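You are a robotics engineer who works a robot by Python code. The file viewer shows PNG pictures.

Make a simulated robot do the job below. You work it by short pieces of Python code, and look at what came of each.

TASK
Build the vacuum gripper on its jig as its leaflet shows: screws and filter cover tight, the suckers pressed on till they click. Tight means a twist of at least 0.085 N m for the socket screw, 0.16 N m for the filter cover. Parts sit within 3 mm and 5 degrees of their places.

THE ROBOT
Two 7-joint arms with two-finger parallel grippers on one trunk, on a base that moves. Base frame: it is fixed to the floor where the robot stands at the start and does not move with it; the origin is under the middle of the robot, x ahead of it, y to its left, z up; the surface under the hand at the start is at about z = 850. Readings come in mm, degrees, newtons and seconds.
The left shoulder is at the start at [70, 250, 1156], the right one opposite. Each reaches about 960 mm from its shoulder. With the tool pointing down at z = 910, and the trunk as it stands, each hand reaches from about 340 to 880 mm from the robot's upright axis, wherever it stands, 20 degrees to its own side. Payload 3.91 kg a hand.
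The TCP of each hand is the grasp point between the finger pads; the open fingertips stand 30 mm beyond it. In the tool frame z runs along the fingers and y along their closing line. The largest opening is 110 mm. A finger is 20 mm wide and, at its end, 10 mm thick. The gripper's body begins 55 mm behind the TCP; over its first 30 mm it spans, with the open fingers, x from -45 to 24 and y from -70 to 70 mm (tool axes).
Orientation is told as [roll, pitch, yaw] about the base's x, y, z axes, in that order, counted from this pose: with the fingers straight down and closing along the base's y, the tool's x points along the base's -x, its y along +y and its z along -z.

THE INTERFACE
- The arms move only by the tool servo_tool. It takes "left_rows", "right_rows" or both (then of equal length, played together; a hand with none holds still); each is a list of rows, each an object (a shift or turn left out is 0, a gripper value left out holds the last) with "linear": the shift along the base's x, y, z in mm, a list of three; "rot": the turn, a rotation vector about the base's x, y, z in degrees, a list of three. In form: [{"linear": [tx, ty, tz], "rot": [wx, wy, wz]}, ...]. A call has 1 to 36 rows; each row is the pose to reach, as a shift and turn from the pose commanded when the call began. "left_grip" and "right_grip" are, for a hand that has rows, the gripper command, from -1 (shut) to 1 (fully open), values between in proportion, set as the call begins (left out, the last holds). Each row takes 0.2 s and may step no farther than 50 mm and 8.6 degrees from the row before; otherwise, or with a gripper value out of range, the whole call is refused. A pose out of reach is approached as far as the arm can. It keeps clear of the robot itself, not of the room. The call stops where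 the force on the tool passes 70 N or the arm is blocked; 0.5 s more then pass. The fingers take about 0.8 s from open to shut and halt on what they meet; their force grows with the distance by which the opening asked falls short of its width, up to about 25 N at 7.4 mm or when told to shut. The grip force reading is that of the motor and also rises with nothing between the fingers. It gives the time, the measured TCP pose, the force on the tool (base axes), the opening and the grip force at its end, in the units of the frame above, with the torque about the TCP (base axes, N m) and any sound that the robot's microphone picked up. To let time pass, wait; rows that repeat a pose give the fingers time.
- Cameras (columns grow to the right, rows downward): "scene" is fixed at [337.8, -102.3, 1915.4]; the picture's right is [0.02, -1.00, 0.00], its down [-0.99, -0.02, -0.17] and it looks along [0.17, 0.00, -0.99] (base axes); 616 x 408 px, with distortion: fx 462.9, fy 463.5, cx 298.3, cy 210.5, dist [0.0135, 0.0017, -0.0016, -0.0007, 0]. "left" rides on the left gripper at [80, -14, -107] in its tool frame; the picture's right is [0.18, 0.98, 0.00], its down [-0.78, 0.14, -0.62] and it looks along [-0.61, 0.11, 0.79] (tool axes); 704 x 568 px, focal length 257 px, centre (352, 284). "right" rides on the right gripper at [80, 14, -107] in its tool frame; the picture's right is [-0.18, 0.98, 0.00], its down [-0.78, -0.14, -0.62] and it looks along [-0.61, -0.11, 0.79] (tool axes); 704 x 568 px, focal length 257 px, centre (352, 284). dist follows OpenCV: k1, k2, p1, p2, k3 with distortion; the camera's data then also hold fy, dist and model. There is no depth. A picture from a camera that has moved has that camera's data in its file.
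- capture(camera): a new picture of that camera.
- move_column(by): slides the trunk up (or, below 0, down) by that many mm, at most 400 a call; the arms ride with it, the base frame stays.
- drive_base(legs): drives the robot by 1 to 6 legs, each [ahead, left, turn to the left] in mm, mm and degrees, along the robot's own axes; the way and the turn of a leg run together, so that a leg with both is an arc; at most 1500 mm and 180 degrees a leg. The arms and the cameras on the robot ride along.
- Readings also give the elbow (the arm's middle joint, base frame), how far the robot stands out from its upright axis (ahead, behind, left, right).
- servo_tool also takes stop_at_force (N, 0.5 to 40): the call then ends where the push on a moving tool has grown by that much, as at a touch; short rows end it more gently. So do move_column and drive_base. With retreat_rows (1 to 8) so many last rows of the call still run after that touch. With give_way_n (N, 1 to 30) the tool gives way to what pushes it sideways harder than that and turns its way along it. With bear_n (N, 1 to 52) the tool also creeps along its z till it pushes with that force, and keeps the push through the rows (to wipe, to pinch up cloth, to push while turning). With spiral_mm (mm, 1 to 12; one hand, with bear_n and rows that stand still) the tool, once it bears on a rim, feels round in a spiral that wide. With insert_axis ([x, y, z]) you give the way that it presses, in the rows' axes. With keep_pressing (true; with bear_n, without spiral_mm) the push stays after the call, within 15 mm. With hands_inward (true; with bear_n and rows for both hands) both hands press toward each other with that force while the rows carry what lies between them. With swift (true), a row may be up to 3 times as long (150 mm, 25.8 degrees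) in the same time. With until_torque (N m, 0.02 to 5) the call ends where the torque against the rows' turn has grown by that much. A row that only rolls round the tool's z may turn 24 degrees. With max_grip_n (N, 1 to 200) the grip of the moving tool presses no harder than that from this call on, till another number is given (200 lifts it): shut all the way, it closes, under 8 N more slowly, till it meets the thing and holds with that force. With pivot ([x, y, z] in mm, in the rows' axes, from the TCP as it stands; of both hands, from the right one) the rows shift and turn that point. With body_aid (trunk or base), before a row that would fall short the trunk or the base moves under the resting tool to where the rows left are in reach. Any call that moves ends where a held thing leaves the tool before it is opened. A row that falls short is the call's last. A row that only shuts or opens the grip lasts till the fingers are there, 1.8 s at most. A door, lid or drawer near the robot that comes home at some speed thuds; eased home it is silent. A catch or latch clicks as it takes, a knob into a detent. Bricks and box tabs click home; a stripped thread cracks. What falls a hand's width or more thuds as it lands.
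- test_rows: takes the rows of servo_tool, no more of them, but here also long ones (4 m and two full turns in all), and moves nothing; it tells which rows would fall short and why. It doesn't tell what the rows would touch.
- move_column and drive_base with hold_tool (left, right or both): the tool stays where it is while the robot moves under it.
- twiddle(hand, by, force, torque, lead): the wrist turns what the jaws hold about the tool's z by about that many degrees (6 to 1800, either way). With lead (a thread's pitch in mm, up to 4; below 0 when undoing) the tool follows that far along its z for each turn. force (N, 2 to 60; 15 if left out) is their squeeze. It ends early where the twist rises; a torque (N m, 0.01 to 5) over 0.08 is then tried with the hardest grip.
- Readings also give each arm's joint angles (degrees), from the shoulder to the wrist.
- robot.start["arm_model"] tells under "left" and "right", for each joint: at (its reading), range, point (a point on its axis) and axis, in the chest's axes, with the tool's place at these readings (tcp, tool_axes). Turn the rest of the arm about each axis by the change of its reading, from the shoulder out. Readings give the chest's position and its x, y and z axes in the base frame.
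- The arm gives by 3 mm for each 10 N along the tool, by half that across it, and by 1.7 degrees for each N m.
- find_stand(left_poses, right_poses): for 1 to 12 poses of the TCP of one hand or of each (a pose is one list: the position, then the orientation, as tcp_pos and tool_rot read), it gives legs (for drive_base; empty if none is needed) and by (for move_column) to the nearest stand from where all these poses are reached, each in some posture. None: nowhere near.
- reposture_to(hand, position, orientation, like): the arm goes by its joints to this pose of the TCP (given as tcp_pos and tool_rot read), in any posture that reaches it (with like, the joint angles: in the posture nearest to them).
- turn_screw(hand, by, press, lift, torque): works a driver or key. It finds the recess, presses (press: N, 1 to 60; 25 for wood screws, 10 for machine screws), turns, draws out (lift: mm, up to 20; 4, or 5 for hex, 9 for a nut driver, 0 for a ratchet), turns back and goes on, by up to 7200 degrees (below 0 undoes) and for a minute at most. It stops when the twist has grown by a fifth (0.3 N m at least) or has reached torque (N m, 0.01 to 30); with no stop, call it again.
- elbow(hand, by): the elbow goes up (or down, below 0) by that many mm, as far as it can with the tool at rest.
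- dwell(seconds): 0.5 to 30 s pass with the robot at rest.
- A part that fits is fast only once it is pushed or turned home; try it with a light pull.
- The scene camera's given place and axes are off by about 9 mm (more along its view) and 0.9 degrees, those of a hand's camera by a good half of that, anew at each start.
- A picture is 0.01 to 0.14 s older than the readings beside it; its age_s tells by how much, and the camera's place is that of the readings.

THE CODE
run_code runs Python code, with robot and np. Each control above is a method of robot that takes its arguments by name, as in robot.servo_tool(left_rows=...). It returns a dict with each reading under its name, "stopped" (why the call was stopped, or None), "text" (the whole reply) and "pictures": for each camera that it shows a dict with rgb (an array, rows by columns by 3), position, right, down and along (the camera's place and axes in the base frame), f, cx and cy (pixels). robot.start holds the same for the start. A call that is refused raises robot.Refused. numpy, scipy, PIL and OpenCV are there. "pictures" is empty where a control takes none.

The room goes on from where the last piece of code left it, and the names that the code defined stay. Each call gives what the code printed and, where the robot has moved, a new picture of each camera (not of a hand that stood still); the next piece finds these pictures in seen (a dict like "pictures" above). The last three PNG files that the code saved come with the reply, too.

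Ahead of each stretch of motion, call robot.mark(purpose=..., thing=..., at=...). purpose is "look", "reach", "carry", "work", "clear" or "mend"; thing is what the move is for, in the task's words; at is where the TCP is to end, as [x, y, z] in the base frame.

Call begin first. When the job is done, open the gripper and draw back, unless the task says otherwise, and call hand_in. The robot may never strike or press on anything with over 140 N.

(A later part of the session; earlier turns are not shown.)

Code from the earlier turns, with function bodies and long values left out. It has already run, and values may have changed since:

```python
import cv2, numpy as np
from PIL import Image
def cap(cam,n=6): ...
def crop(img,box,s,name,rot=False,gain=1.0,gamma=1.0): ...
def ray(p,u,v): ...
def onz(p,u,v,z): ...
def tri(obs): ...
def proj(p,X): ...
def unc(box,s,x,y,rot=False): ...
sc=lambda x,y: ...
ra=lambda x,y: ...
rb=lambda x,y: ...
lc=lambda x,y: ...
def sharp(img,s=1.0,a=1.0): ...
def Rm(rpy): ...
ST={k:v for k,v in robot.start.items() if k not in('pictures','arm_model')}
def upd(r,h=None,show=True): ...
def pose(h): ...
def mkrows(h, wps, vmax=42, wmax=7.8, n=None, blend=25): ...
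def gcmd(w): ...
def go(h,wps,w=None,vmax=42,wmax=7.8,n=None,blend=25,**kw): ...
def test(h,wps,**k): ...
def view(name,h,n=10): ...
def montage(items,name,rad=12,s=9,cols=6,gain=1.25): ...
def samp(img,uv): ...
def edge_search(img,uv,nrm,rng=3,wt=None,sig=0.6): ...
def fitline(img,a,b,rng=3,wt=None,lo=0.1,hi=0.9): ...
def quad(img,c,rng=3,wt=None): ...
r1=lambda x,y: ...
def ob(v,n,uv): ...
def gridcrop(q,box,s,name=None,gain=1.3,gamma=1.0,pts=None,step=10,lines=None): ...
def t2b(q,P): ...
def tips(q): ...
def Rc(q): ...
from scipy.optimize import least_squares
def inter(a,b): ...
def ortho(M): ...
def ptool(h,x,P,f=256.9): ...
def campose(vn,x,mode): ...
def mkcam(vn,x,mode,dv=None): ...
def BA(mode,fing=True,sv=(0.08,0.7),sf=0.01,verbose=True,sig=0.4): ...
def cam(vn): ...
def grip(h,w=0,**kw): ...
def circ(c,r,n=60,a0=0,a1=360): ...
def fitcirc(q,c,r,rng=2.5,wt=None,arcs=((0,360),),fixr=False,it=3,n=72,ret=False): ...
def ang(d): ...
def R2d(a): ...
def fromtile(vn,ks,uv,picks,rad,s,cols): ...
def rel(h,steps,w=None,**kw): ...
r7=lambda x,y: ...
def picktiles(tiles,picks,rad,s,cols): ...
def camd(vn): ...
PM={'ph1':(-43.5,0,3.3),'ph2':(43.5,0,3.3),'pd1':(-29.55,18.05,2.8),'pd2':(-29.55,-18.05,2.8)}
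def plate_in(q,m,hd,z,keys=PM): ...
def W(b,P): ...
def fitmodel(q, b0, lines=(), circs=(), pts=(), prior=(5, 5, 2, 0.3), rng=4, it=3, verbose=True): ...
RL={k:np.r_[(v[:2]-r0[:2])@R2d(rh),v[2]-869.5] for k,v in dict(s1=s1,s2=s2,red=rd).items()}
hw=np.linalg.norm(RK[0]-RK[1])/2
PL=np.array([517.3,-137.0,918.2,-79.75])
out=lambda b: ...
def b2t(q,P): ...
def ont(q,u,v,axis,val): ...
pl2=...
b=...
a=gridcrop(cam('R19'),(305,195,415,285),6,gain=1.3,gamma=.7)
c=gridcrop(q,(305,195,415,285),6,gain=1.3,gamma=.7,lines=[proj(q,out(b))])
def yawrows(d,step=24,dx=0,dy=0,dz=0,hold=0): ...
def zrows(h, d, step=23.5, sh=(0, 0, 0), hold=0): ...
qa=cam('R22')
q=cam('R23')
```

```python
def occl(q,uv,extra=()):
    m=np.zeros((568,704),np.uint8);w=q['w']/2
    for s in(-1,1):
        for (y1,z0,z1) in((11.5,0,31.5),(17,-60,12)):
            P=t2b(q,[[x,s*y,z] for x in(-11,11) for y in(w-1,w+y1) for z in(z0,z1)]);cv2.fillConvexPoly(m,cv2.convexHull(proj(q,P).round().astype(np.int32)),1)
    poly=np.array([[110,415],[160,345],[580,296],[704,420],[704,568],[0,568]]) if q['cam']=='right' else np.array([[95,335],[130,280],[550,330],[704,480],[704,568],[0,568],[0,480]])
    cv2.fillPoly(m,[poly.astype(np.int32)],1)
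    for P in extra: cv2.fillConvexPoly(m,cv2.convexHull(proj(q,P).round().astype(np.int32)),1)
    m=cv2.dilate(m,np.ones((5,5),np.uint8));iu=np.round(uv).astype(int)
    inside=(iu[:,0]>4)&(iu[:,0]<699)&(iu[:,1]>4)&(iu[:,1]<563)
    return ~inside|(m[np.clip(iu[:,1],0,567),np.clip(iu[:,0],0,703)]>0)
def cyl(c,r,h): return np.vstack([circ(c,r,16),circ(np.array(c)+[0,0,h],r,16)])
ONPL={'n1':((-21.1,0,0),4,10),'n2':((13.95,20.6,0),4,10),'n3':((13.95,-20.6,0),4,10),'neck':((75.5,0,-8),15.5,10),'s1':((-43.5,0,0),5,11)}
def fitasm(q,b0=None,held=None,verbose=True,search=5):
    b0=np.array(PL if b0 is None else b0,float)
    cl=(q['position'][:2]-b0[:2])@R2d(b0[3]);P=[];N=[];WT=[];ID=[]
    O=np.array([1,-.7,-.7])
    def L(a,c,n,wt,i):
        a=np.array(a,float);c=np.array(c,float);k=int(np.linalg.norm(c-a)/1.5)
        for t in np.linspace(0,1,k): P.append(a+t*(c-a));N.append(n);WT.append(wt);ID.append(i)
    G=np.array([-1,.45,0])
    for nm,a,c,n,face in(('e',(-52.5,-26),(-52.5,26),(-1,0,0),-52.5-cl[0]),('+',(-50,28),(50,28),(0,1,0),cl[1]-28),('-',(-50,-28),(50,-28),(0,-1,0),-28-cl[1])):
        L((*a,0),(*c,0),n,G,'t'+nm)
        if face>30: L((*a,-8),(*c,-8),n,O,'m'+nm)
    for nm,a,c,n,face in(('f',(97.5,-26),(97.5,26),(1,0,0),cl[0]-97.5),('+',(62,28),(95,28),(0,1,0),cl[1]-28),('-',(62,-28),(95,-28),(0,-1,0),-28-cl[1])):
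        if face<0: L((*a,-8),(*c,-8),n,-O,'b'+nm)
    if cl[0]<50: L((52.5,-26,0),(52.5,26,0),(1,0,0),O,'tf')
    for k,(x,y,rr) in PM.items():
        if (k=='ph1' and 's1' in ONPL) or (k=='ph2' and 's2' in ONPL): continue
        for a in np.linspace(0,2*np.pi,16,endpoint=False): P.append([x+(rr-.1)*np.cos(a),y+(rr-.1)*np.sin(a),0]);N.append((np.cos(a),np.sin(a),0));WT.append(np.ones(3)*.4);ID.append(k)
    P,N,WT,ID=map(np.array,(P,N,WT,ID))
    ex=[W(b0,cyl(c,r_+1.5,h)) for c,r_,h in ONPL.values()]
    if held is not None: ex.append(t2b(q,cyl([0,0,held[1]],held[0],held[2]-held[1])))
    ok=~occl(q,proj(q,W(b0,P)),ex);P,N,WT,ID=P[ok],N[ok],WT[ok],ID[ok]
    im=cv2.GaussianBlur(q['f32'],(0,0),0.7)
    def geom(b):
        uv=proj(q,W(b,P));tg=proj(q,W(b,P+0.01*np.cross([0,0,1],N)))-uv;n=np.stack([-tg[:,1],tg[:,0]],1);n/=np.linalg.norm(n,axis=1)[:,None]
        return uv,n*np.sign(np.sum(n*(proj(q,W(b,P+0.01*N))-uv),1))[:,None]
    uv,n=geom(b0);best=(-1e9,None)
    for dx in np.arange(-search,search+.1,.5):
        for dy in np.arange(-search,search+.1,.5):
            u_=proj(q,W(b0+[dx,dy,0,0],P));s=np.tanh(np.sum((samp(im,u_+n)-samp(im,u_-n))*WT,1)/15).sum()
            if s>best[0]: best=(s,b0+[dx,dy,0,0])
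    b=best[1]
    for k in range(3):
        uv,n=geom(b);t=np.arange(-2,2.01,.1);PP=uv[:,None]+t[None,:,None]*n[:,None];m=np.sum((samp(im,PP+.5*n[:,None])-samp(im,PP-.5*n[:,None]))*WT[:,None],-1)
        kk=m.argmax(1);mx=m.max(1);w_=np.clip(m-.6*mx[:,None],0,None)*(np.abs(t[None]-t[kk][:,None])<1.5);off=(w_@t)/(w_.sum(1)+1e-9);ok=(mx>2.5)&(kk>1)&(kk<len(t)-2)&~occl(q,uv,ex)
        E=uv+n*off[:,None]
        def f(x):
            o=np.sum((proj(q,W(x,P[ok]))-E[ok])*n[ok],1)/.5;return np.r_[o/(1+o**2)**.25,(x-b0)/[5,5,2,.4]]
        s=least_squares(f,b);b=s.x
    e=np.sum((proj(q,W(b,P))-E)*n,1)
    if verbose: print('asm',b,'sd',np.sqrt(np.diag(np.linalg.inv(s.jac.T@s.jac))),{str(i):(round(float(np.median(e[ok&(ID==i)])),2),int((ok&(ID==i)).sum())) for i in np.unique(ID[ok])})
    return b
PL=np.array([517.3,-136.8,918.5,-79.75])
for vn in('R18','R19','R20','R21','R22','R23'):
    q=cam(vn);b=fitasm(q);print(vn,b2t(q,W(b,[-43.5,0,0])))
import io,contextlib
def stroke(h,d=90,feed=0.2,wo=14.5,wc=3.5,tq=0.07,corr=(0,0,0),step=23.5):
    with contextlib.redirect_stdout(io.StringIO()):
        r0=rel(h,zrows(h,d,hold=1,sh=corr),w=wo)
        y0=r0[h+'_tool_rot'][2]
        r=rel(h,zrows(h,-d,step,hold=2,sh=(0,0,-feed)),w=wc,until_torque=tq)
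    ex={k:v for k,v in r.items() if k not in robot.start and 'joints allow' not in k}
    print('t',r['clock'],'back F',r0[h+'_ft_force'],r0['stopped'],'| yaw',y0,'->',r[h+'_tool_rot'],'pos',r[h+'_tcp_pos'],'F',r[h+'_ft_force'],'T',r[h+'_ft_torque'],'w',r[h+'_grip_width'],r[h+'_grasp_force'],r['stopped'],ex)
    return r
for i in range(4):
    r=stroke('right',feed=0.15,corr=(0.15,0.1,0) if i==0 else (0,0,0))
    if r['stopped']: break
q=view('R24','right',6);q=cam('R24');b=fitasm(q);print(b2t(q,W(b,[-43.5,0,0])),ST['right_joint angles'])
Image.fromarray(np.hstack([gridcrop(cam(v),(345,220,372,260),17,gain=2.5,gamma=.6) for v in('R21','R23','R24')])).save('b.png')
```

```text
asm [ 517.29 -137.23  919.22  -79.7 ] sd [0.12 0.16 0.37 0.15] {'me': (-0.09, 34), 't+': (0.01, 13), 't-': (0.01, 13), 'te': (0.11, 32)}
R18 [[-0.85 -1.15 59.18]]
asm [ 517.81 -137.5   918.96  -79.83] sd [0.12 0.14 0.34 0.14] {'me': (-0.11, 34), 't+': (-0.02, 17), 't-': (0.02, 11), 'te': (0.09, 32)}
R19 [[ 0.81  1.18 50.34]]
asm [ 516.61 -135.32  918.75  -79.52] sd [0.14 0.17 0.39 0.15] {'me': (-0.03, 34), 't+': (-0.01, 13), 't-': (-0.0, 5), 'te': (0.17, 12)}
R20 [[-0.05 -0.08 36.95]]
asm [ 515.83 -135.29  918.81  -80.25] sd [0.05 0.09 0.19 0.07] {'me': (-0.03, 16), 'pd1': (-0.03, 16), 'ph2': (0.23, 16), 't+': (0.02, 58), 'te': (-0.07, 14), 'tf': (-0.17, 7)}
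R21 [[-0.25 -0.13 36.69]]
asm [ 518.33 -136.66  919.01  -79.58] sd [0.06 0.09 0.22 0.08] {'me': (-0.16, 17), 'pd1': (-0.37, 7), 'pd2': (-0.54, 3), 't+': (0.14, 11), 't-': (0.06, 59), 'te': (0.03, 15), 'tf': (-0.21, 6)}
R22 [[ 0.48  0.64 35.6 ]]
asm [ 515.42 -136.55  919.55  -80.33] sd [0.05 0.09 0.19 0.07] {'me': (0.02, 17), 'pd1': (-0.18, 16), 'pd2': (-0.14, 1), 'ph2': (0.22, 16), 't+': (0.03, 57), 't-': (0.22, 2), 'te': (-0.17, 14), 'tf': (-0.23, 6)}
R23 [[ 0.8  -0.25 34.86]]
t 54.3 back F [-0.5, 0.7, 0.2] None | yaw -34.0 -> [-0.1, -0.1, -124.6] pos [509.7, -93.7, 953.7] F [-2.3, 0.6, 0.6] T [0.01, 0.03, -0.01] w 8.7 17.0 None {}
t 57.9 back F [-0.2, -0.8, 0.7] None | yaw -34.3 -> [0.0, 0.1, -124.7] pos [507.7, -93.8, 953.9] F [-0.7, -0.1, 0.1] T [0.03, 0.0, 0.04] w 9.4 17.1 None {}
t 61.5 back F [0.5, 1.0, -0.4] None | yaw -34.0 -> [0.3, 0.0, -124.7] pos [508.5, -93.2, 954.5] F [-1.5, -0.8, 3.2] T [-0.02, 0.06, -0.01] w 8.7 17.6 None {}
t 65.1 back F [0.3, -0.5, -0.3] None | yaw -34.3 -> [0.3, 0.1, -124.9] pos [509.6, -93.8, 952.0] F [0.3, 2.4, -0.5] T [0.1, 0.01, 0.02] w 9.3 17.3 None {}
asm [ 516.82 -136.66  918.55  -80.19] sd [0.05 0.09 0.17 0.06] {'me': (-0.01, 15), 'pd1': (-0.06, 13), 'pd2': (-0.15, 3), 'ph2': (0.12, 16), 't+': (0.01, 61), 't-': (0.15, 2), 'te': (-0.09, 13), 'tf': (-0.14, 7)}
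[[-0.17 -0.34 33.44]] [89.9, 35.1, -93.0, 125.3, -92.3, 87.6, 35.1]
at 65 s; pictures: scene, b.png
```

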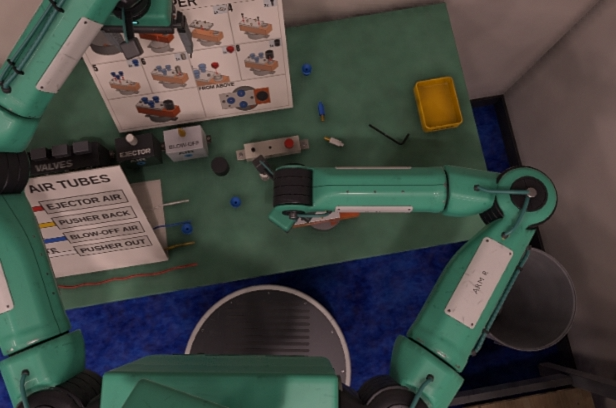

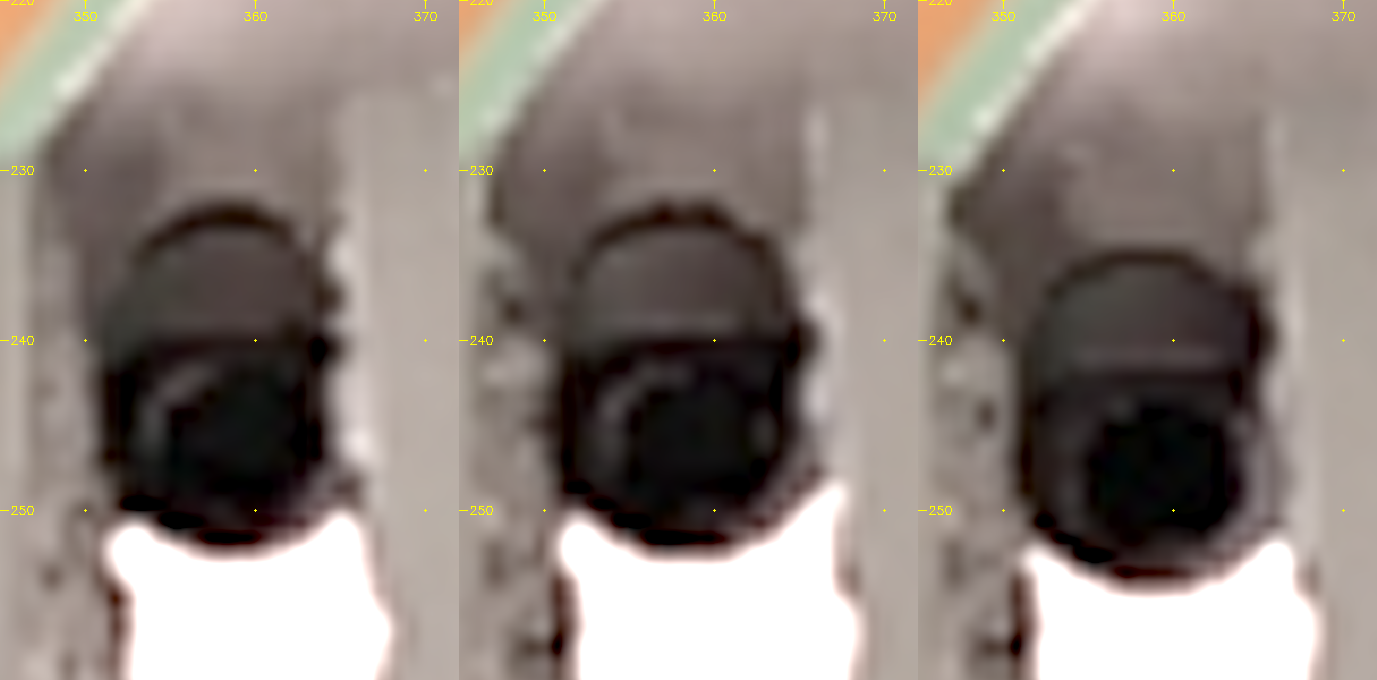

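```python
def stroke(h,d=90,feed=0.0,wo=14.5,wc=3.5,tq=0.07,corr=(0,0,0),step=23.5):
    with contextlib.redirect_stdout(io.StringIO()):
        r0=rel(h,zrows(h,d,hold=1,sh=corr),w=wo)
        y0=r0[h+'_tool_rot'][2]
        r=rel(h,zrows(h,-d,step,hold=1,sh=(0,0,-feed)),w=wc,until_torque=tq)
    ex={k:v for k,v in r.items() if k not in robot.start and 'joints allow' not in k}
    print('t',r['clock'],'back F',r0[h+'_ft_force'],r0['stopped'],'| yaw',y0,'->',r[h+'_tool_rot'],'pos',r[h+'_tcp_pos'],'F',r[h+'_ft_force'],'T',r[h+'_ft_torque'],'w',r[h+'_grip_width'],r[h+'_grasp_force'],r['stopped'],ex)
    return r
def screwstate(vn,hx,new=True):
    if new: view(vn,'right',5)
    q=cam(vn);b=fitasm(q,verbose=False);hole=b2t(q,W(b,[hx,0,0]))[0]
    # far edge of the head's top
    uv=np.array([[u_,251.] for u_ in(357.5,358.5,359.5)]);e,s=edge_search(q['f32'],uv,np.tile([0,1.],(3,1)),7,[1,1,1])
    top=ont(q,*e.mean(0),0,hole[0]-4.5)
    print('   ',vn,'hole in tool',hole,'edge v',e[:,1].mean().round(2),'head top over plate',round(hole[2]-top[2],2));return hole
for vn in('R20','R21','R23','R24'): screwstate(vn,-43.5,False)
cz=0.5
for i in range(8):
    r=stroke('right',corr=(0,0,cz))
    hole=screwstate('Rs',-43.5)
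    cz=0.5 if hole[2]<33.0 else (-0.4 if hole[2]>35 else 0)
    if r['stopped']: break
```

```text
R20 hole in tool [-0.05 -0.08 36.95] edge v 253.34 head top over plate 11.35
    R21 hole in tool [-0.25 -0.13 36.69] edge v 253.1 head top over plate 10.53
    R23 hole in tool [ 0.8  -0.25 34.86] edge v 253.17 head top over plate 10.46
    R24 hole in tool [-0.17 -0.34 33.44] edge v 255.17 head top over plate 9.66
t 68.3 back F [0.6, -0.2, -0.7] None | yaw -34.0 -> [0.0, 0.0, -124.9] pos [509.1, -94.6, 954.6] F [-3.2, 2.5, 0.4] T [0.07, 0.06, -0.02] w 8.5 17.8 None {}
    Rs hole in tool [ 0.27 -0.3  34.89] edge v 252.95 head top over plate 9.37
t 71.7 back F [-0.5, -0.5, -0.1] None | yaw -34.3 -> [0.3, -0.1, -124.7] pos [508.9, -93.4, 953.5] F [-2.6, 0.1, 0.2] T [0.01, 0.09, 0.05] w 8.9 16.9 None {}
    Rs hole in tool [ 0.79 -0.41 34.23] edge v 252.21 head top over plate 8.82
t 75.0 back F [0.0, -0.8, 0.5] None | yaw -34.0 -> [0.0, 0.3, -124.9] pos [508.4, -93.9, 954.5] F [-3.1, 0.3, -0.3] T [0.05, 0.1, 0.01] w 8.6 17.3 None {}
    Rs hole in tool [ 0.2  -0.26 34.9 ] edge v 252.17 head top over plate 8.65
t 78.5 back F [0.8, -0.4, 0.5] None | yaw -34.3 -> [0.0, 0.2, -124.3] pos [508.1, -93.6, 952.9] F [-2.0, 0.1, -0.2] T [-0.02, 0.03, -0.03] w 9.0 16.6 None {}
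    Rs hole in tool [-0.31 -0.23 34.18] edge v 253.97 head top over plate 8.78
t 81.9 back F [0.0, 0.4, 0.6] None | yaw -34.2 -> [0.1, 0.2, -124.4] pos [509.6, -93.1, 953.3] F [-0.6, 2.8, 1.0] T [0.05, 0.04, 0.04] w 8.7 17.4 None {}
    Rs hole in tool [-0.2  -0.31 34.89] edge v 252.9 head top over plate 8.54
t 85.4 back F [-0.8, 0.3, 0.2] None | yaw -34.4 -> [0.0, 0.4, -124.6] pos [509.9, -95.0, 953.8] F [-1.6, -0.6, 2.0] T [0.0, 0.08, 0.03] w 8.9 17.4 None {}
    Rs hole in tool [-0.06 -0.34 35.21] edge v 251.91 head top over plate 8.01
t 88.9 back F [-0.2, -0.2, -0.7] None | yaw -34.5 -> [0.1, 0.1, -124.5] pos [509.8, -92.6, 953.3] F [-0.5, 0.6, 0.1] T [0.06, 0.03, 0.0] w 8.5 17.3 None {}
    Rs hole in tool [-0.06 -0.5  33.83] edge v 252.99 head top over plate 7.92
t 93.0 back F [-0.1, -0.8, -0.9] None | yaw -34.6 -> [-0.2, 0.3, -124.9] pos [509.8, -92.7, 953.1] F [-0.3, 2.3, 0.4] T [0.08, 0.01, -0.01] w 8.9 17.2 None {}
    Rs hole in tool [-0.1  -0.32 33.58] edge v 253.03 head top over plate 7.6
at 93 s; pictures: scene
```

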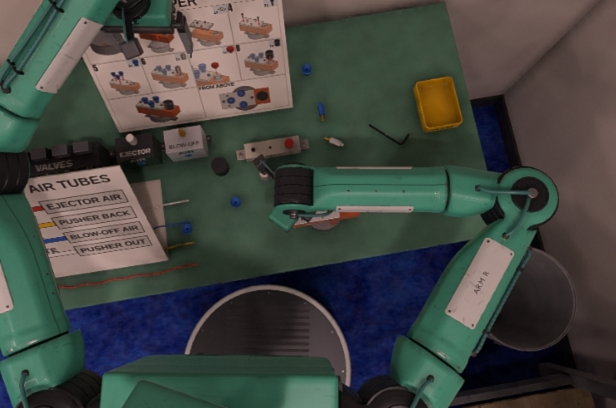

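```python
for i in range(12):
    r=stroke('right',corr=(-0.1 if i==0 else 0,0.1 if i==0 else 0,cz))
    hole=screwstate('Rs',-43.5)
    cz=0.4 if hole[2]<32.7 else (-0.3 if hole[2]>34.3 else 0)
    if r['stopped'] or abs(r['right_ft_torque'][2])>0.075: break
q=cam('Rs');gridcrop(q,(305,190,415,300),9,'b.png',gain=1.3,gamma=.7)
```

```text
t 96.4 back F [-0.3, -0.3, -1.3] None | yaw -34.3 -> [-0.1, 0.1, -124.7] pos [509.5, -94.3, 952.7] F [-2.3, 1.2, -0.2] T [0.03, 0.03, 0.01] w 8.8 17.0 None {}
    Rs hole in tool [-0.17 -0.42 34.12] edge v 252.3 head top over plate 7.2
t 99.9 back F [1.6, 0.2, -0.2] None | yaw -34.2 -> [-0.1, 0.4, -124.7] pos [509.1, -93.4, 953.5] F [-2.2, 2.7, 0.1] T [0.09, 0.11, 0.01] w 8.7 16.9 None {}
    Rs hole in tool [-0.66 -0.35 34.21] edge v 252.82 head top over plate 7.12
t 103.8 back F [0.6, -0.2, 0.2] None | yaw -34.2 -> [-0.1, -0.3, -124.8] pos [509.4, -93.2, 953.5] F [-3.9, 0.2, -0.6] T [0.02, 0.08, 0.0] w 8.9 14.6 None {}
    Rs hole in tool [-0.35 -0.38 33.92] edge v 252.21 head top over plate 6.59
t 107.5 back F [-0.4, -0.5, -0.1] None | yaw -34.1 -> [0.0, 0.0, -124.6] pos [510.4, -94.5, 953.1] F [-1.0, -1.1, 0.0] T [-0.03, 0.03, -0.03] w 8.9 17.2 None {}
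    Rs hole in tool [ 0.3  -0.35 33.3 ] edge v 251.61 head top over plate 6.4
t 111.0 back F [0.3, 0.0, 0.6] None | yaw -34.4 -> [0.1, 0.3, -124.7] pos [509.5, -92.5, 953.1] F [-0.3, 3.3, -0.9] T [0.12, 0.0, 0.01] w 8.9 17.2 None {}
    Rs hole in tool [-0.59 -0.36 33.95] edge v 252.2 head top over plate 6.31
t 114.4 back F [-0.2, -0.4, -0.4] None | yaw -34.1 -> [-0.2, 0.0, -124.5] pos [509.5, -92.7, 952.7] F [-0.1, 1.1, 0.2] T [0.02, 0.05, -0.05] w 8.7 17.4 None {}
    Rs hole in tool [-0.25 -0.3  33.53] edge v 252.06 head top over plate 6.11
t 117.7 back F [0.4, -0.6, 0.8] None | yaw -34.4 -> [0.0, 0.0, -124.5] pos [509.2, -94.4, 953.4] F [-1.5, -0.8, 0.5] T [0.02, 0.06, -0.02] w 8.7 16.6 None {}
    Rs hole in tool [-0.23 -0.34 34.56] edge v 251.04 head top over plate 6.07
t 120.7 back F [-0.7, -0.3, -0.1] None | yaw -34.1 -> [0.3, 0.3, -44.4] pos [511.0, -94.8, 952.6] F [1.3, 0.8, -0.4] T [0.02, 0.01, 0.05] w 9.3 15.0 stopped in row 3 (right hand): the torque grew by the amount asked; the commanded pose is now the measured one {'stopped in row 3 (right hand)': 'the torque grew by the amount asked; the commanded pose is now the measured one'}
    Rs hole in tool [ 1.96 -0.48 31.35] edge v 251.22 head top over plate 6.77
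at 121 s; pictures: scene, right, b.png
```

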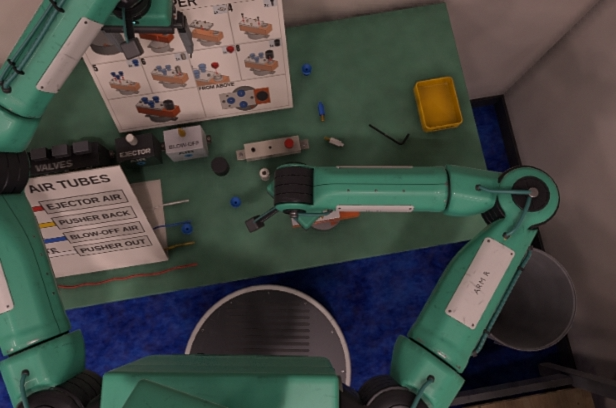

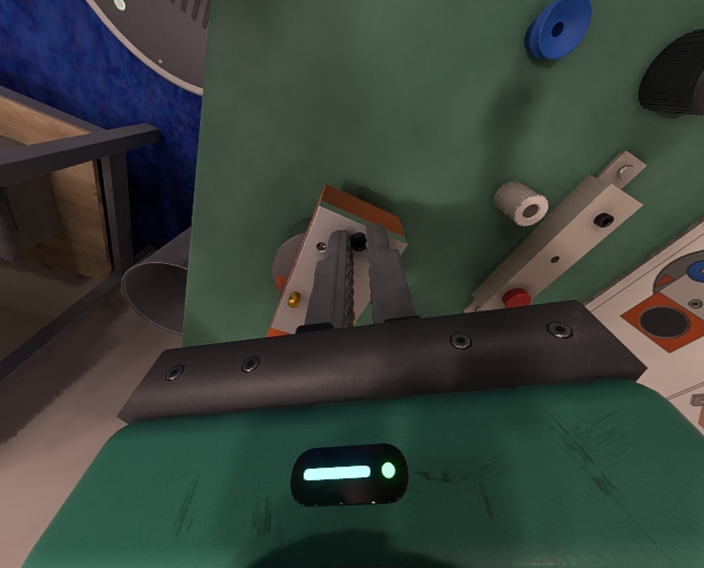

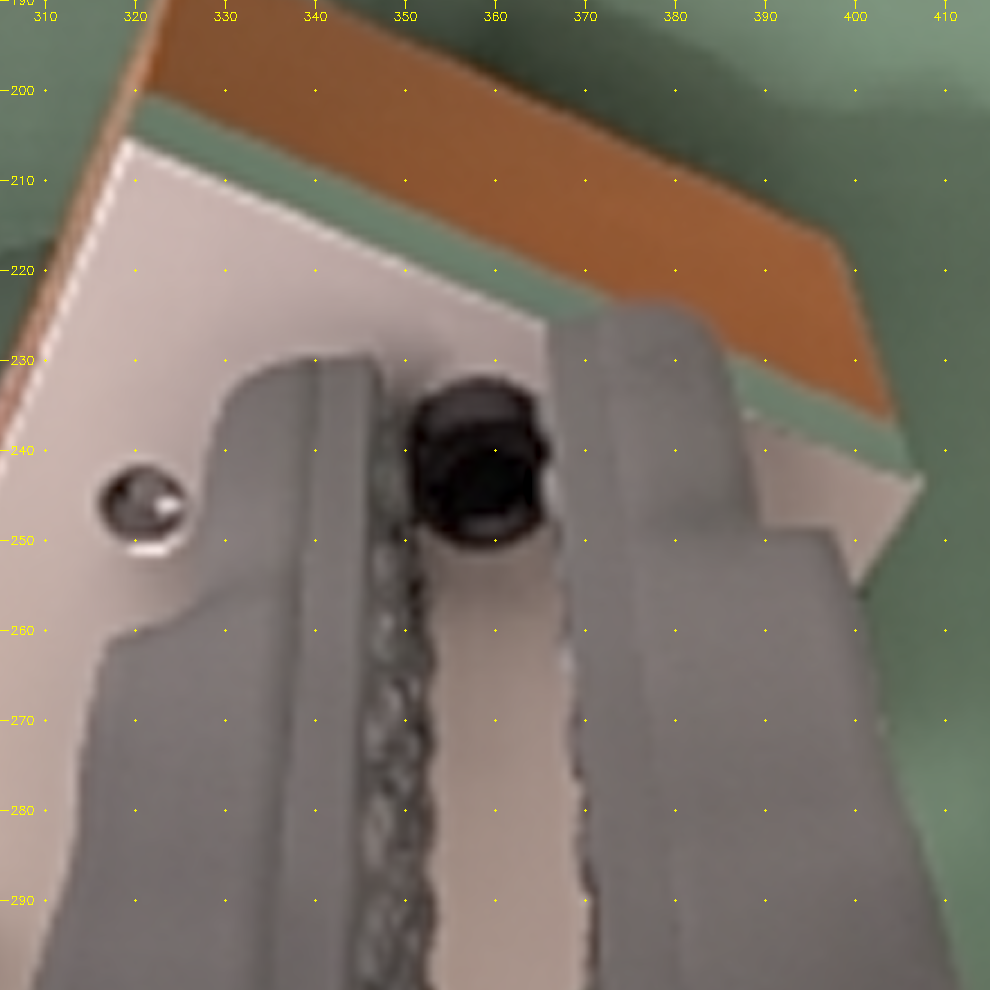

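```python
r=rel('right',zrows('right',-50,2.5,hold=2),w=0,until_torque=0.085)
print(r['text'])
```

```text
right t 126.2 stop None pos [510.5, -94.6, 953.0] rot [0.0, 0.3, -94.1] F [-0.9, -1.7, 3.2] T [0.0, 0.02, 0.11] w 7.7 gf 24.6 q [89.9, 35.2, -93.0, 125.0, -92.1, 87.3, 4.0]
   extra {"right joints allow a turn about the tool's z of": [170.0, -170.0]}
clock: 126.2
left_tcp_pos: [765.2, 156.6, 1172.1]
left_tool_rot: [0.1, 0.0, 0.0]
left_ft_force: [-0.9, 0.7, -0.1]
left_ft_torque: [-0.02, -0.01, -0.02]
left_grip_width: 109.9
left_grasp_force: 0.0
left_joint angles: [96.1, 23.2, -68.2, 70.0, 86.8, -114.6, 47.2]
left_elbow: [518.4, 389.5, 1211.0]
right_tcp_pos: [510.5, -94.6, 953.0]
right_tool_rot: [0.0, 0.3, -94.1]
right_ft_force: [-0.9, -1.7, 3.2]
right_ft_torque: [0.0, 0.02, 0.11]
right_grip_width: 7.7
right_grasp_force: 24.6
right_joint angles: [89.9, 35.2, -93.0, 125.0, -92.1, 87.3, 4.0]
right_elbow: [483.8, -465.5, 1161.7]
right joints allow a turn about the tool's z of: [170.0, -170.0]
trunk travel left (down, up): [-599.0, 341.0]
robot x, y, heading: [76.4, 0.2, -0.1]
stands out: [748.0, 290.0, 476.0, 533.0]
chest position: [79.9, -0.2, 1163.6]
chest axes: [[1.0, -0.0001, -0.0041], [0.0001, 1.0, 0.0002], [0.0041, -0.0002, 1.0]]
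at 126 s; pictures: scene, right
```

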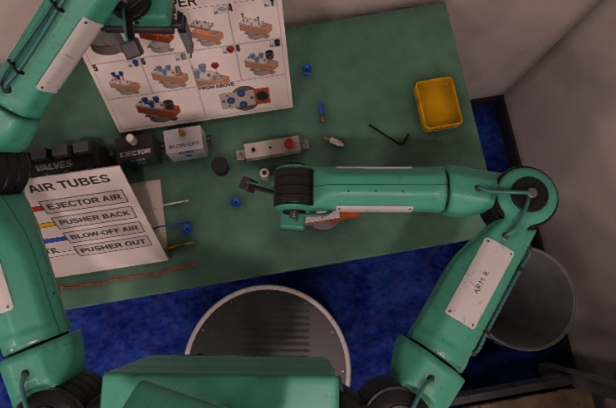

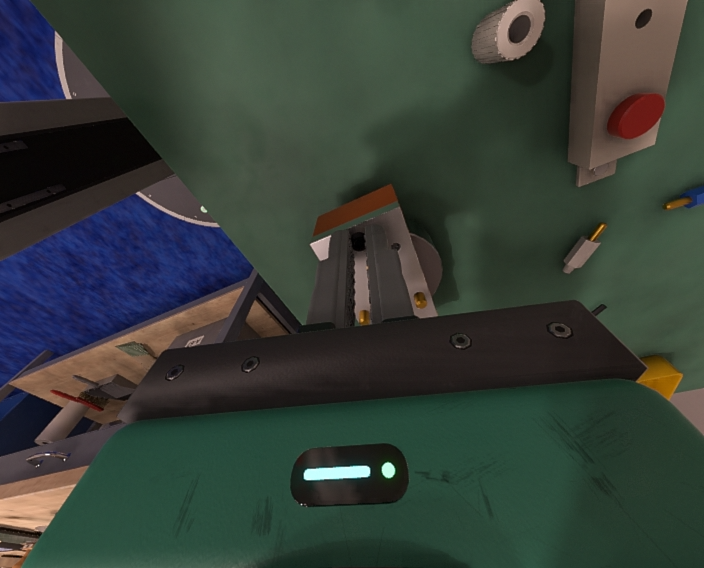

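```python
def tqmean(h,n=6):
    o=[]
    for i in range(n):
        r=upd(robot.dwell(seconds=0.5),show=False);o.append(r[h+'_ft_torque']+r[h+'_mean force']+[r[h+'_grip_width']])
    o=np.array(o);print('Tz',o[:,2],'mean',o.mean(0).round(3).tolist());return o
o=tqmean('right',6)
screwstate('R25',-43.5)
Image.fromarray(np.hstack([gridcrop(cam(v),(342,220,375,260),18,gain=3,gamma=.55) for v in('Rs','R25')])).save('b.png')
```

```text
Tz [0.02 0.   0.02 0.07 0.06 0.05] mean [-0.055, 0.007, 0.037, -0.338, -2.225, 2.602, 7.7]
    R25 hole in tool [ 0.22 -0.07 34.28] edge v 250.74 head top over plate 6.28
at 129 s; pictures: scene, b.png
```

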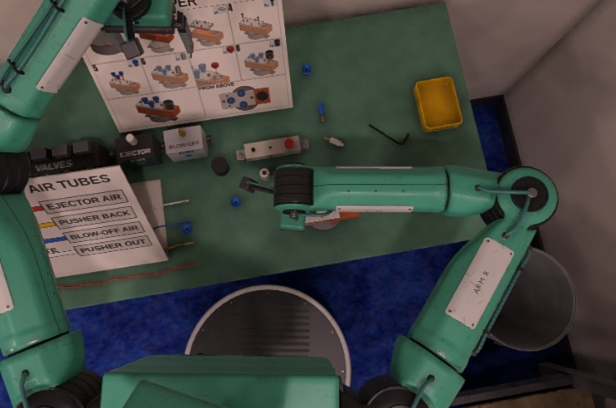

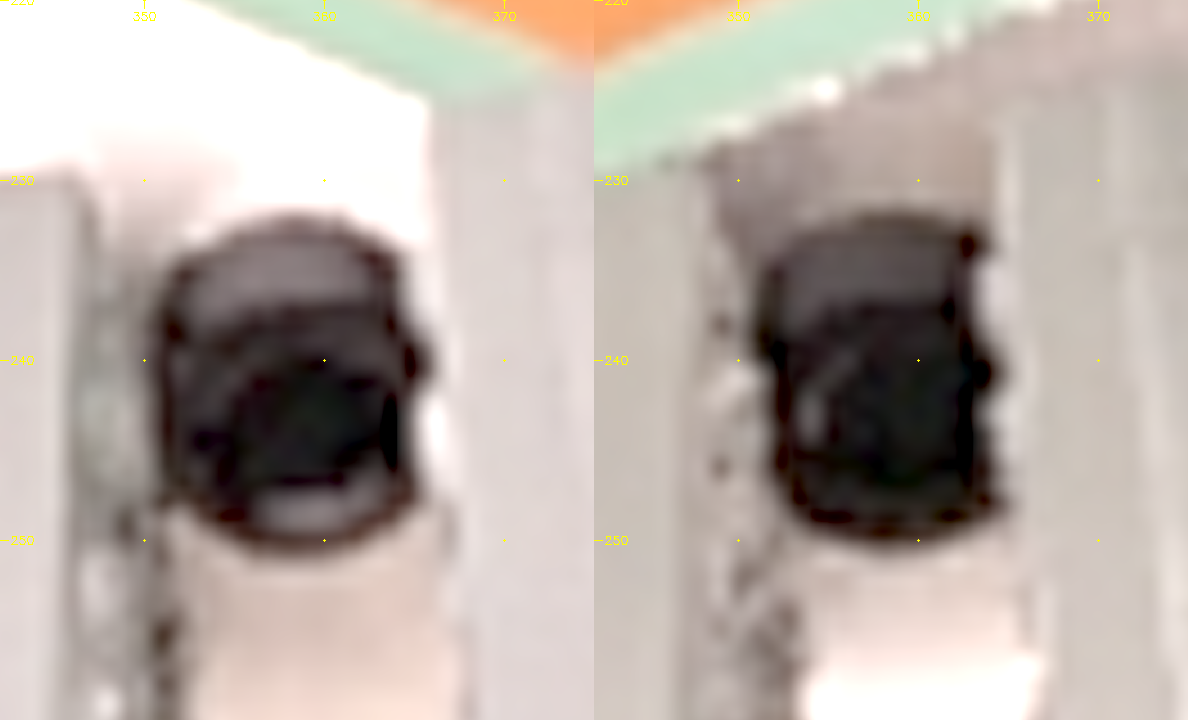

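```python
r=rel('right',zrows('right',45,hold=1,sh=(0,-0.3,-0.5)),w=14.5)
hole=screwstate('R26',-43.5)
gridcrop(cam('R26'),(335,215,385,265),18,'b.png',gain=3,gamma=.55)
```

```text
right t 130.5 stop None pos [509.4, -94.2, 951.9] rot [0.3, 0.3, -49.3] F [0.4, -0.6, -0.5] T [-0.03, -0.01, 0.01] w 14.5 gf 0.2 q [90.3, 35.2, -93.5, 125.1, -92.0, 86.7, -40.8]
   extra {"right joints allow a turn about the tool's z of": [210.0, -130.0]}
    R26 hole in tool [-0.28  0.23 33.15] edge v 252.44 head top over plate 6.24
at 131 s; pictures: scene, right, b.png
```

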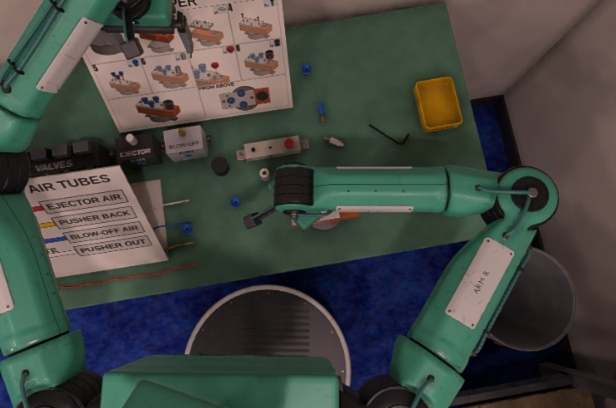

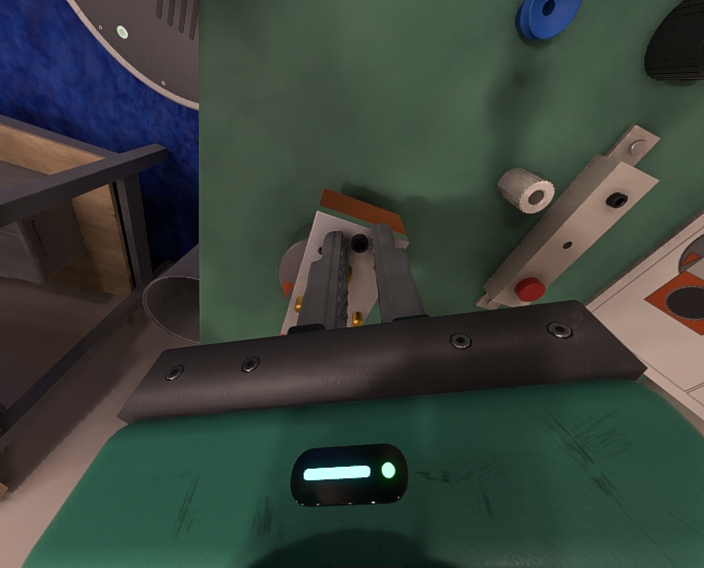

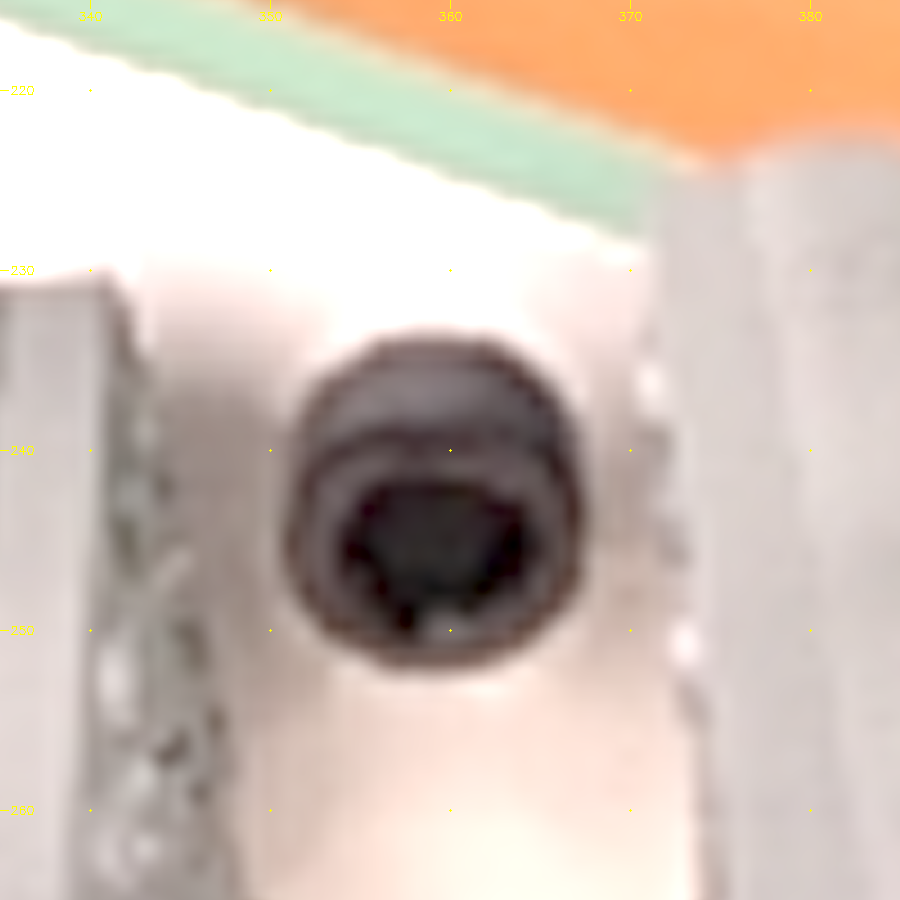

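```python
r=rel('right',zrows('right',-40,4,hold=2),w=0,until_torque=0.11)
screwstate('R27',-43.5)
Image.fromarray(np.hstack([gridcrop(cam(v),(342,220,375,260),18,gain=3,gamma=.55) for v in('R26','R27')])).save('b.png')
```

```text
right t 134.1 stop None pos [509.2, -94.4, 951.9] rot [0.0, 0.4, -89.3] F [-0.4, 1.0, -0.3] T [-0.02, 0.03, 0.07] w 8.3 gf 25.5 q [89.8, 35.3, -93.1, 125.2, -92.3, 87.2, -0.8]
   extra {"right joints allow a turn about the tool's z of": [170.0, -170.0]}
    R27 hole in tool [ 0.54 -0.21 33.33] edge v 251.16 head top over plate 6.47
at 134 s; pictures: scene, right, b.png
```

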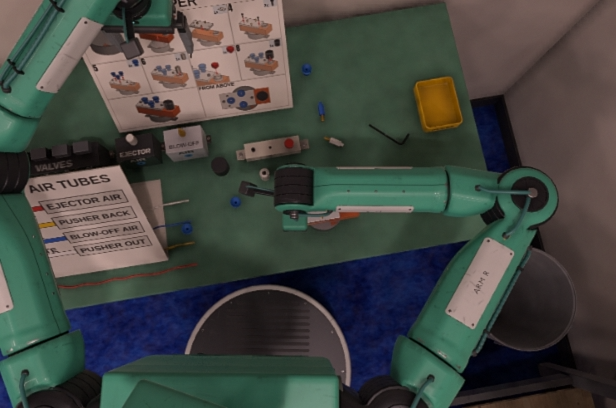

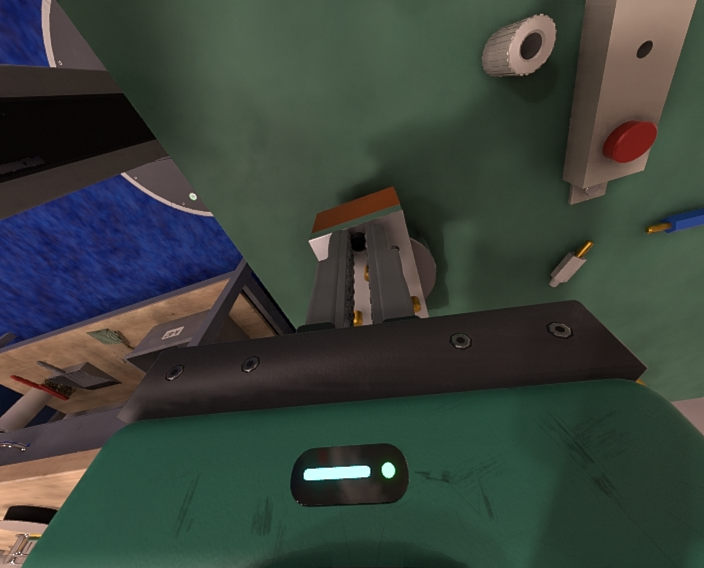

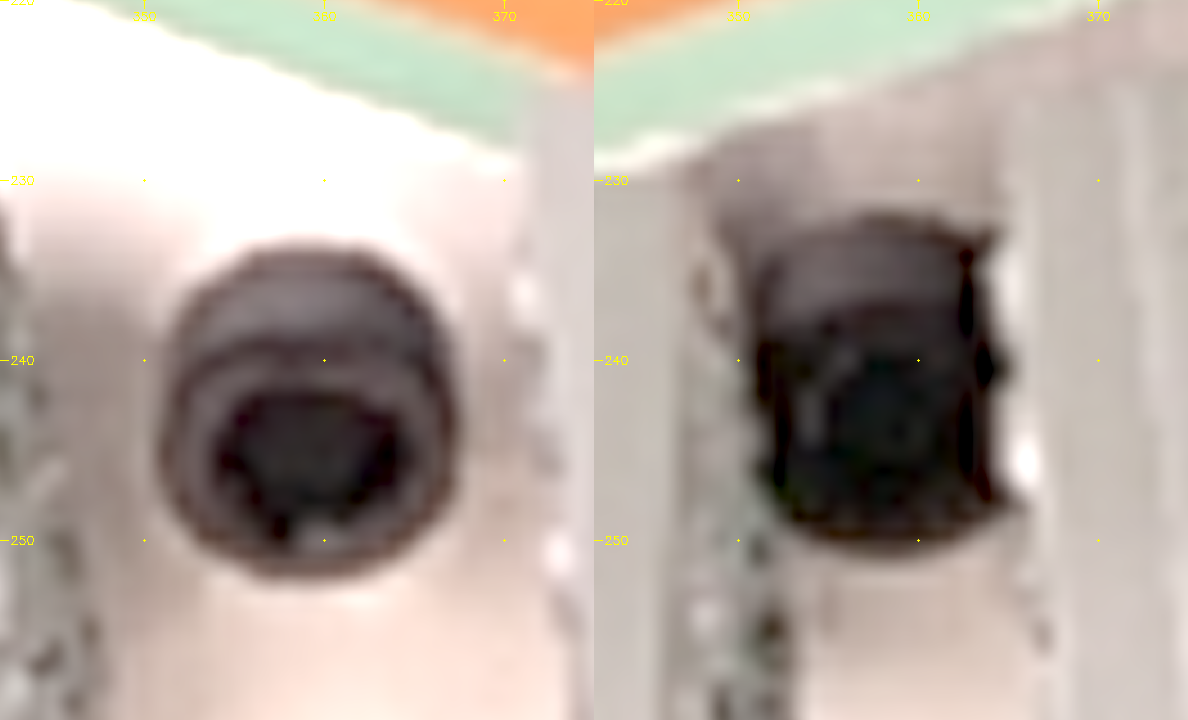

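```python
def fix(h,q,b,ref):
    # replace the (wandering) TCP reading by the place seen in the picture
    ST[h+'_tcp_pos']=(q['tcp']-(np.array(b[:3])-np.array(ref[:3]))).tolist();print('true tcp',np.round(ST[h+'_tcp_pos'],2))
q=cam('R27');b=fitasm(q);fix('right',q,W(b,[-43.5,0,0])[0],W(PL,[-43.5,0,0])[0])
RACK=np.array([660.1,24.3,869.8,-79.6]);s1=W(RACK,RL['s1'])[0];print(s1)
robot.mark(purpose='reach',thing='second socket screw',at=[s1[0],s1[1],902.6])
p,e=pose('right')
rows=[{'linear':[0,0,0]}]+mkrows('right',[(p+[0,0,25],None),([580,-50,975],[0,0,-82]),([s1[0],s1[1],935],[0,0,-79.7]),([s1[0],s1[1],913],[0,0,-79.7])],vmax=30,blend=14)
r=upd(robot.servo_tool(right_rows=rows,right_grip=gcmd(20)),'right')
q=view('R28','right',8);q=cam('R28')
rl1=[((0,-16,0),(0,16,0),[1,1,1]),((2,hw,0),(12,hw,0),None),((2,-hw,0),(12,-hw,0),None)]
c=fitcirc(q,s1,4.8,4,wt=[1,1,1],arcs=((180,380),));print(c,b2t(q,c[0]))
gridcrop(q,(300,170,420,310),7,'b.png',lines=[proj(q,W(RACK,[(60,hw,0),(0,hw,0),(0,-hw,0),(60,-hw,0)])),proj(q,circ(c[0],c[1]))])
```

```text
asm [ 516.52 -136.47  918.58  -80.01] sd [0.11 0.3  0.71 0.11] {'me': (-0.03, 25), 't+': (0.01, 40), 't-': (0.05, 1), 'te': (0.11, 15)}
true tcp [509.78 -94.77 951.82]
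[663.71   4.73 875.8 ]
right t 136.9 stop None pos [663.1, 6.0, 913.5] rot [0.0, -0.2, -79.8] F [-0.4, 0.5, 0.2] T [-0.01, 0.02, 0.02] w 20.7 gf 0.1 q [86.7, 16.1, -94.3, 89.5, -93.6, 84.7, -26.4]
   extra {"right joints allow a turn about the tool's z of": [200.0, -140.0]}
(array([664.01,   4.76, 875.8 ]), np.float64(4.81), np.float64(0.04)) [[-1.25  0.67 37.7 ]]
at 137 s; pictures: scene, right, b.png
```

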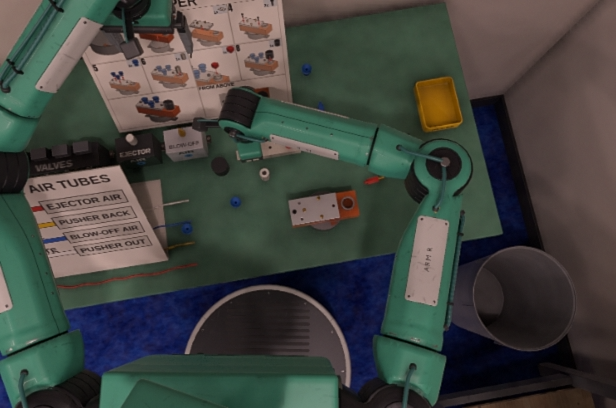

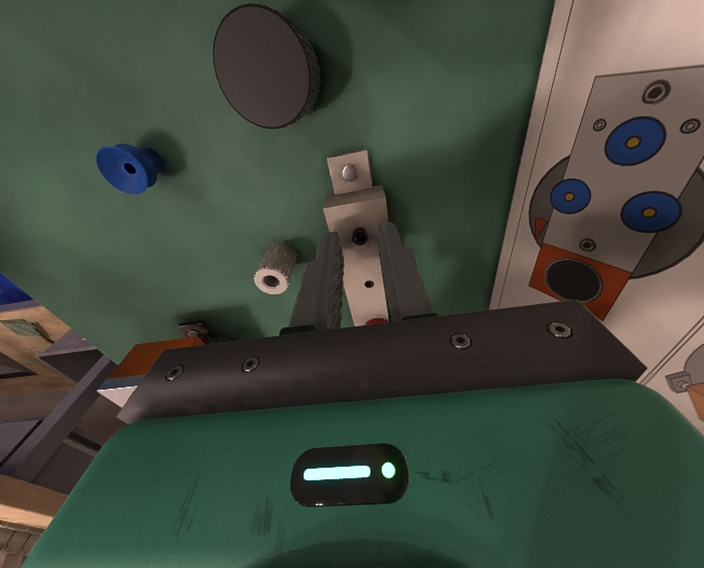

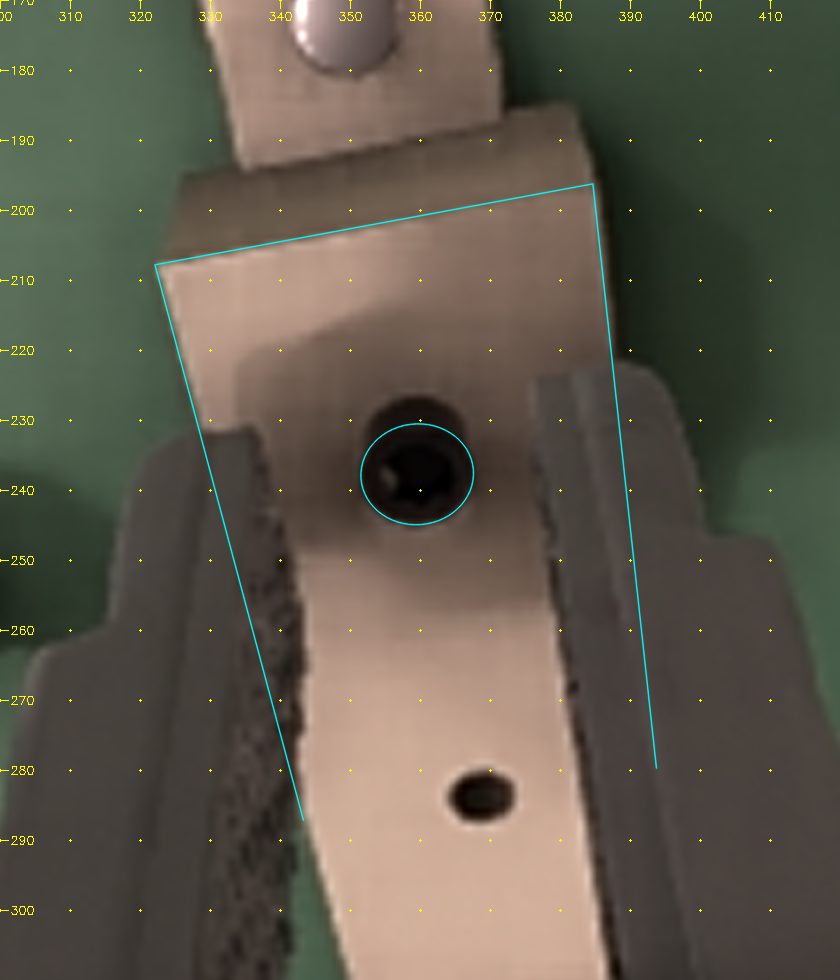

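```python
def tvec(h,v): return Rm(pose(h)[1])@np.array(v,float)
def ease(d,n,rot=(0,0,0),lat=0.5):
    d=np.array(d,float);o=[]
    for i in range(1,n+1):
        t=i/n;s=np.sin(t*np.pi/2)**1.3;l=min(1,t/lat);o.append((d[0]*l,d[1]*l,d[2]*s,*(np.array(rot)*l)))
    return o
r=rel('right',ease(tvec('right',[-1.15,0.7,10.8]),3),stop_at_force=4)
r=grip('right',0)
if 7<ST['right_grip_width']<11:
    h2=W(PL,[43.5,0,0])[0]
    robot.mark(purpose='carry',thing='second socket screw',at=[h2[0],h2[1],956])
    ST['right_tcp_pos']=[s1[0],s1[1],902.7];p,e=pose('right')
    r=go('right',[(p+[0,0,38],[0,0,-79.7]),([600,-80,992],[0,0,-79.7]),([h2[0]+7,h2[1]+8,990],[0,0,-79.7]),([h2[0],h2[1],972],[0,0,-79.7])],vmax=34,blend=14)
    q=view('R29','right',10);q=cam('R29')
    ONPL['s1']=((-43.5,0,0),5,6.5)
    b=fitasm(q,held=(5,25,49));print(b2t(q,W(b,[43.5,0,0])))
    gridcrop(q,(335,205,385,260),18,'a.png',gain=1.5,gamma=.6,lines=[proj(q,circ(W(b,[43.5,0,0])[0],3.3))])
```

```text
right t 137.8 stop None pos [663.5, 4.5, 902.1] rot [0.1, -0.2, -79.9] F [0.1, -0.5, 1.0] T [-0.03, 0.02, -0.01] w 20.7 gf 0.1 q [85.9, 16.1, -94.8, 89.1, -94.3, 84.0, -26.7]
   extra {"right joints allow a turn about the tool's z of": [200.0, -140.0]}
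right t 138.5 stop None pos [663.6, 4.3, 902.0] rot [0.0, -0.3, -79.9] F [-0.5, -0.8, 0.3] T [-0.03, 0.01, 0.01] w 8.5 gf 25.2 q [85.9, 16.2, -94.8, 89.1, -94.3, 84.0, -26.8]
   extra {'left_mean force': [0.02, 0.09, -0.17], 'right_mean force': [-0.06, -0.11, -0.02], "right joints allow a turn about the tool's z of": [200.0, -140.0]}
right t 141.1 stop None pos [528.3, -180.1, 973.3] rot [0.4, 0.1, -79.4] F [-0.6, 0.5, -0.2] T [-0.04, 0.02, -0.01] w 8.5 gf 25.0 q [92.3, 48.7, -91.9, 126.7, -89.4, 88.9, -22.7]
   extra {"right joints allow a turn about the tool's z of": [190.0, -140.0]}
asm [ 518.41 -136.79  918.81  -79.73] sd [0.03 0.03 0.13 0.05] {'pd1': (-0.59, 16), 'pd2': (-0.75, 16), 'ph2': (-0.03, 2), 't+': (0.01, 60), 't-': (0.04, 56), 'te': (-0.01, 25), 'tf': (-0.42, 4)}
[[ 0.8  -2.39 54.48]]
at 141 s; pictures: scene, right, a.png
```

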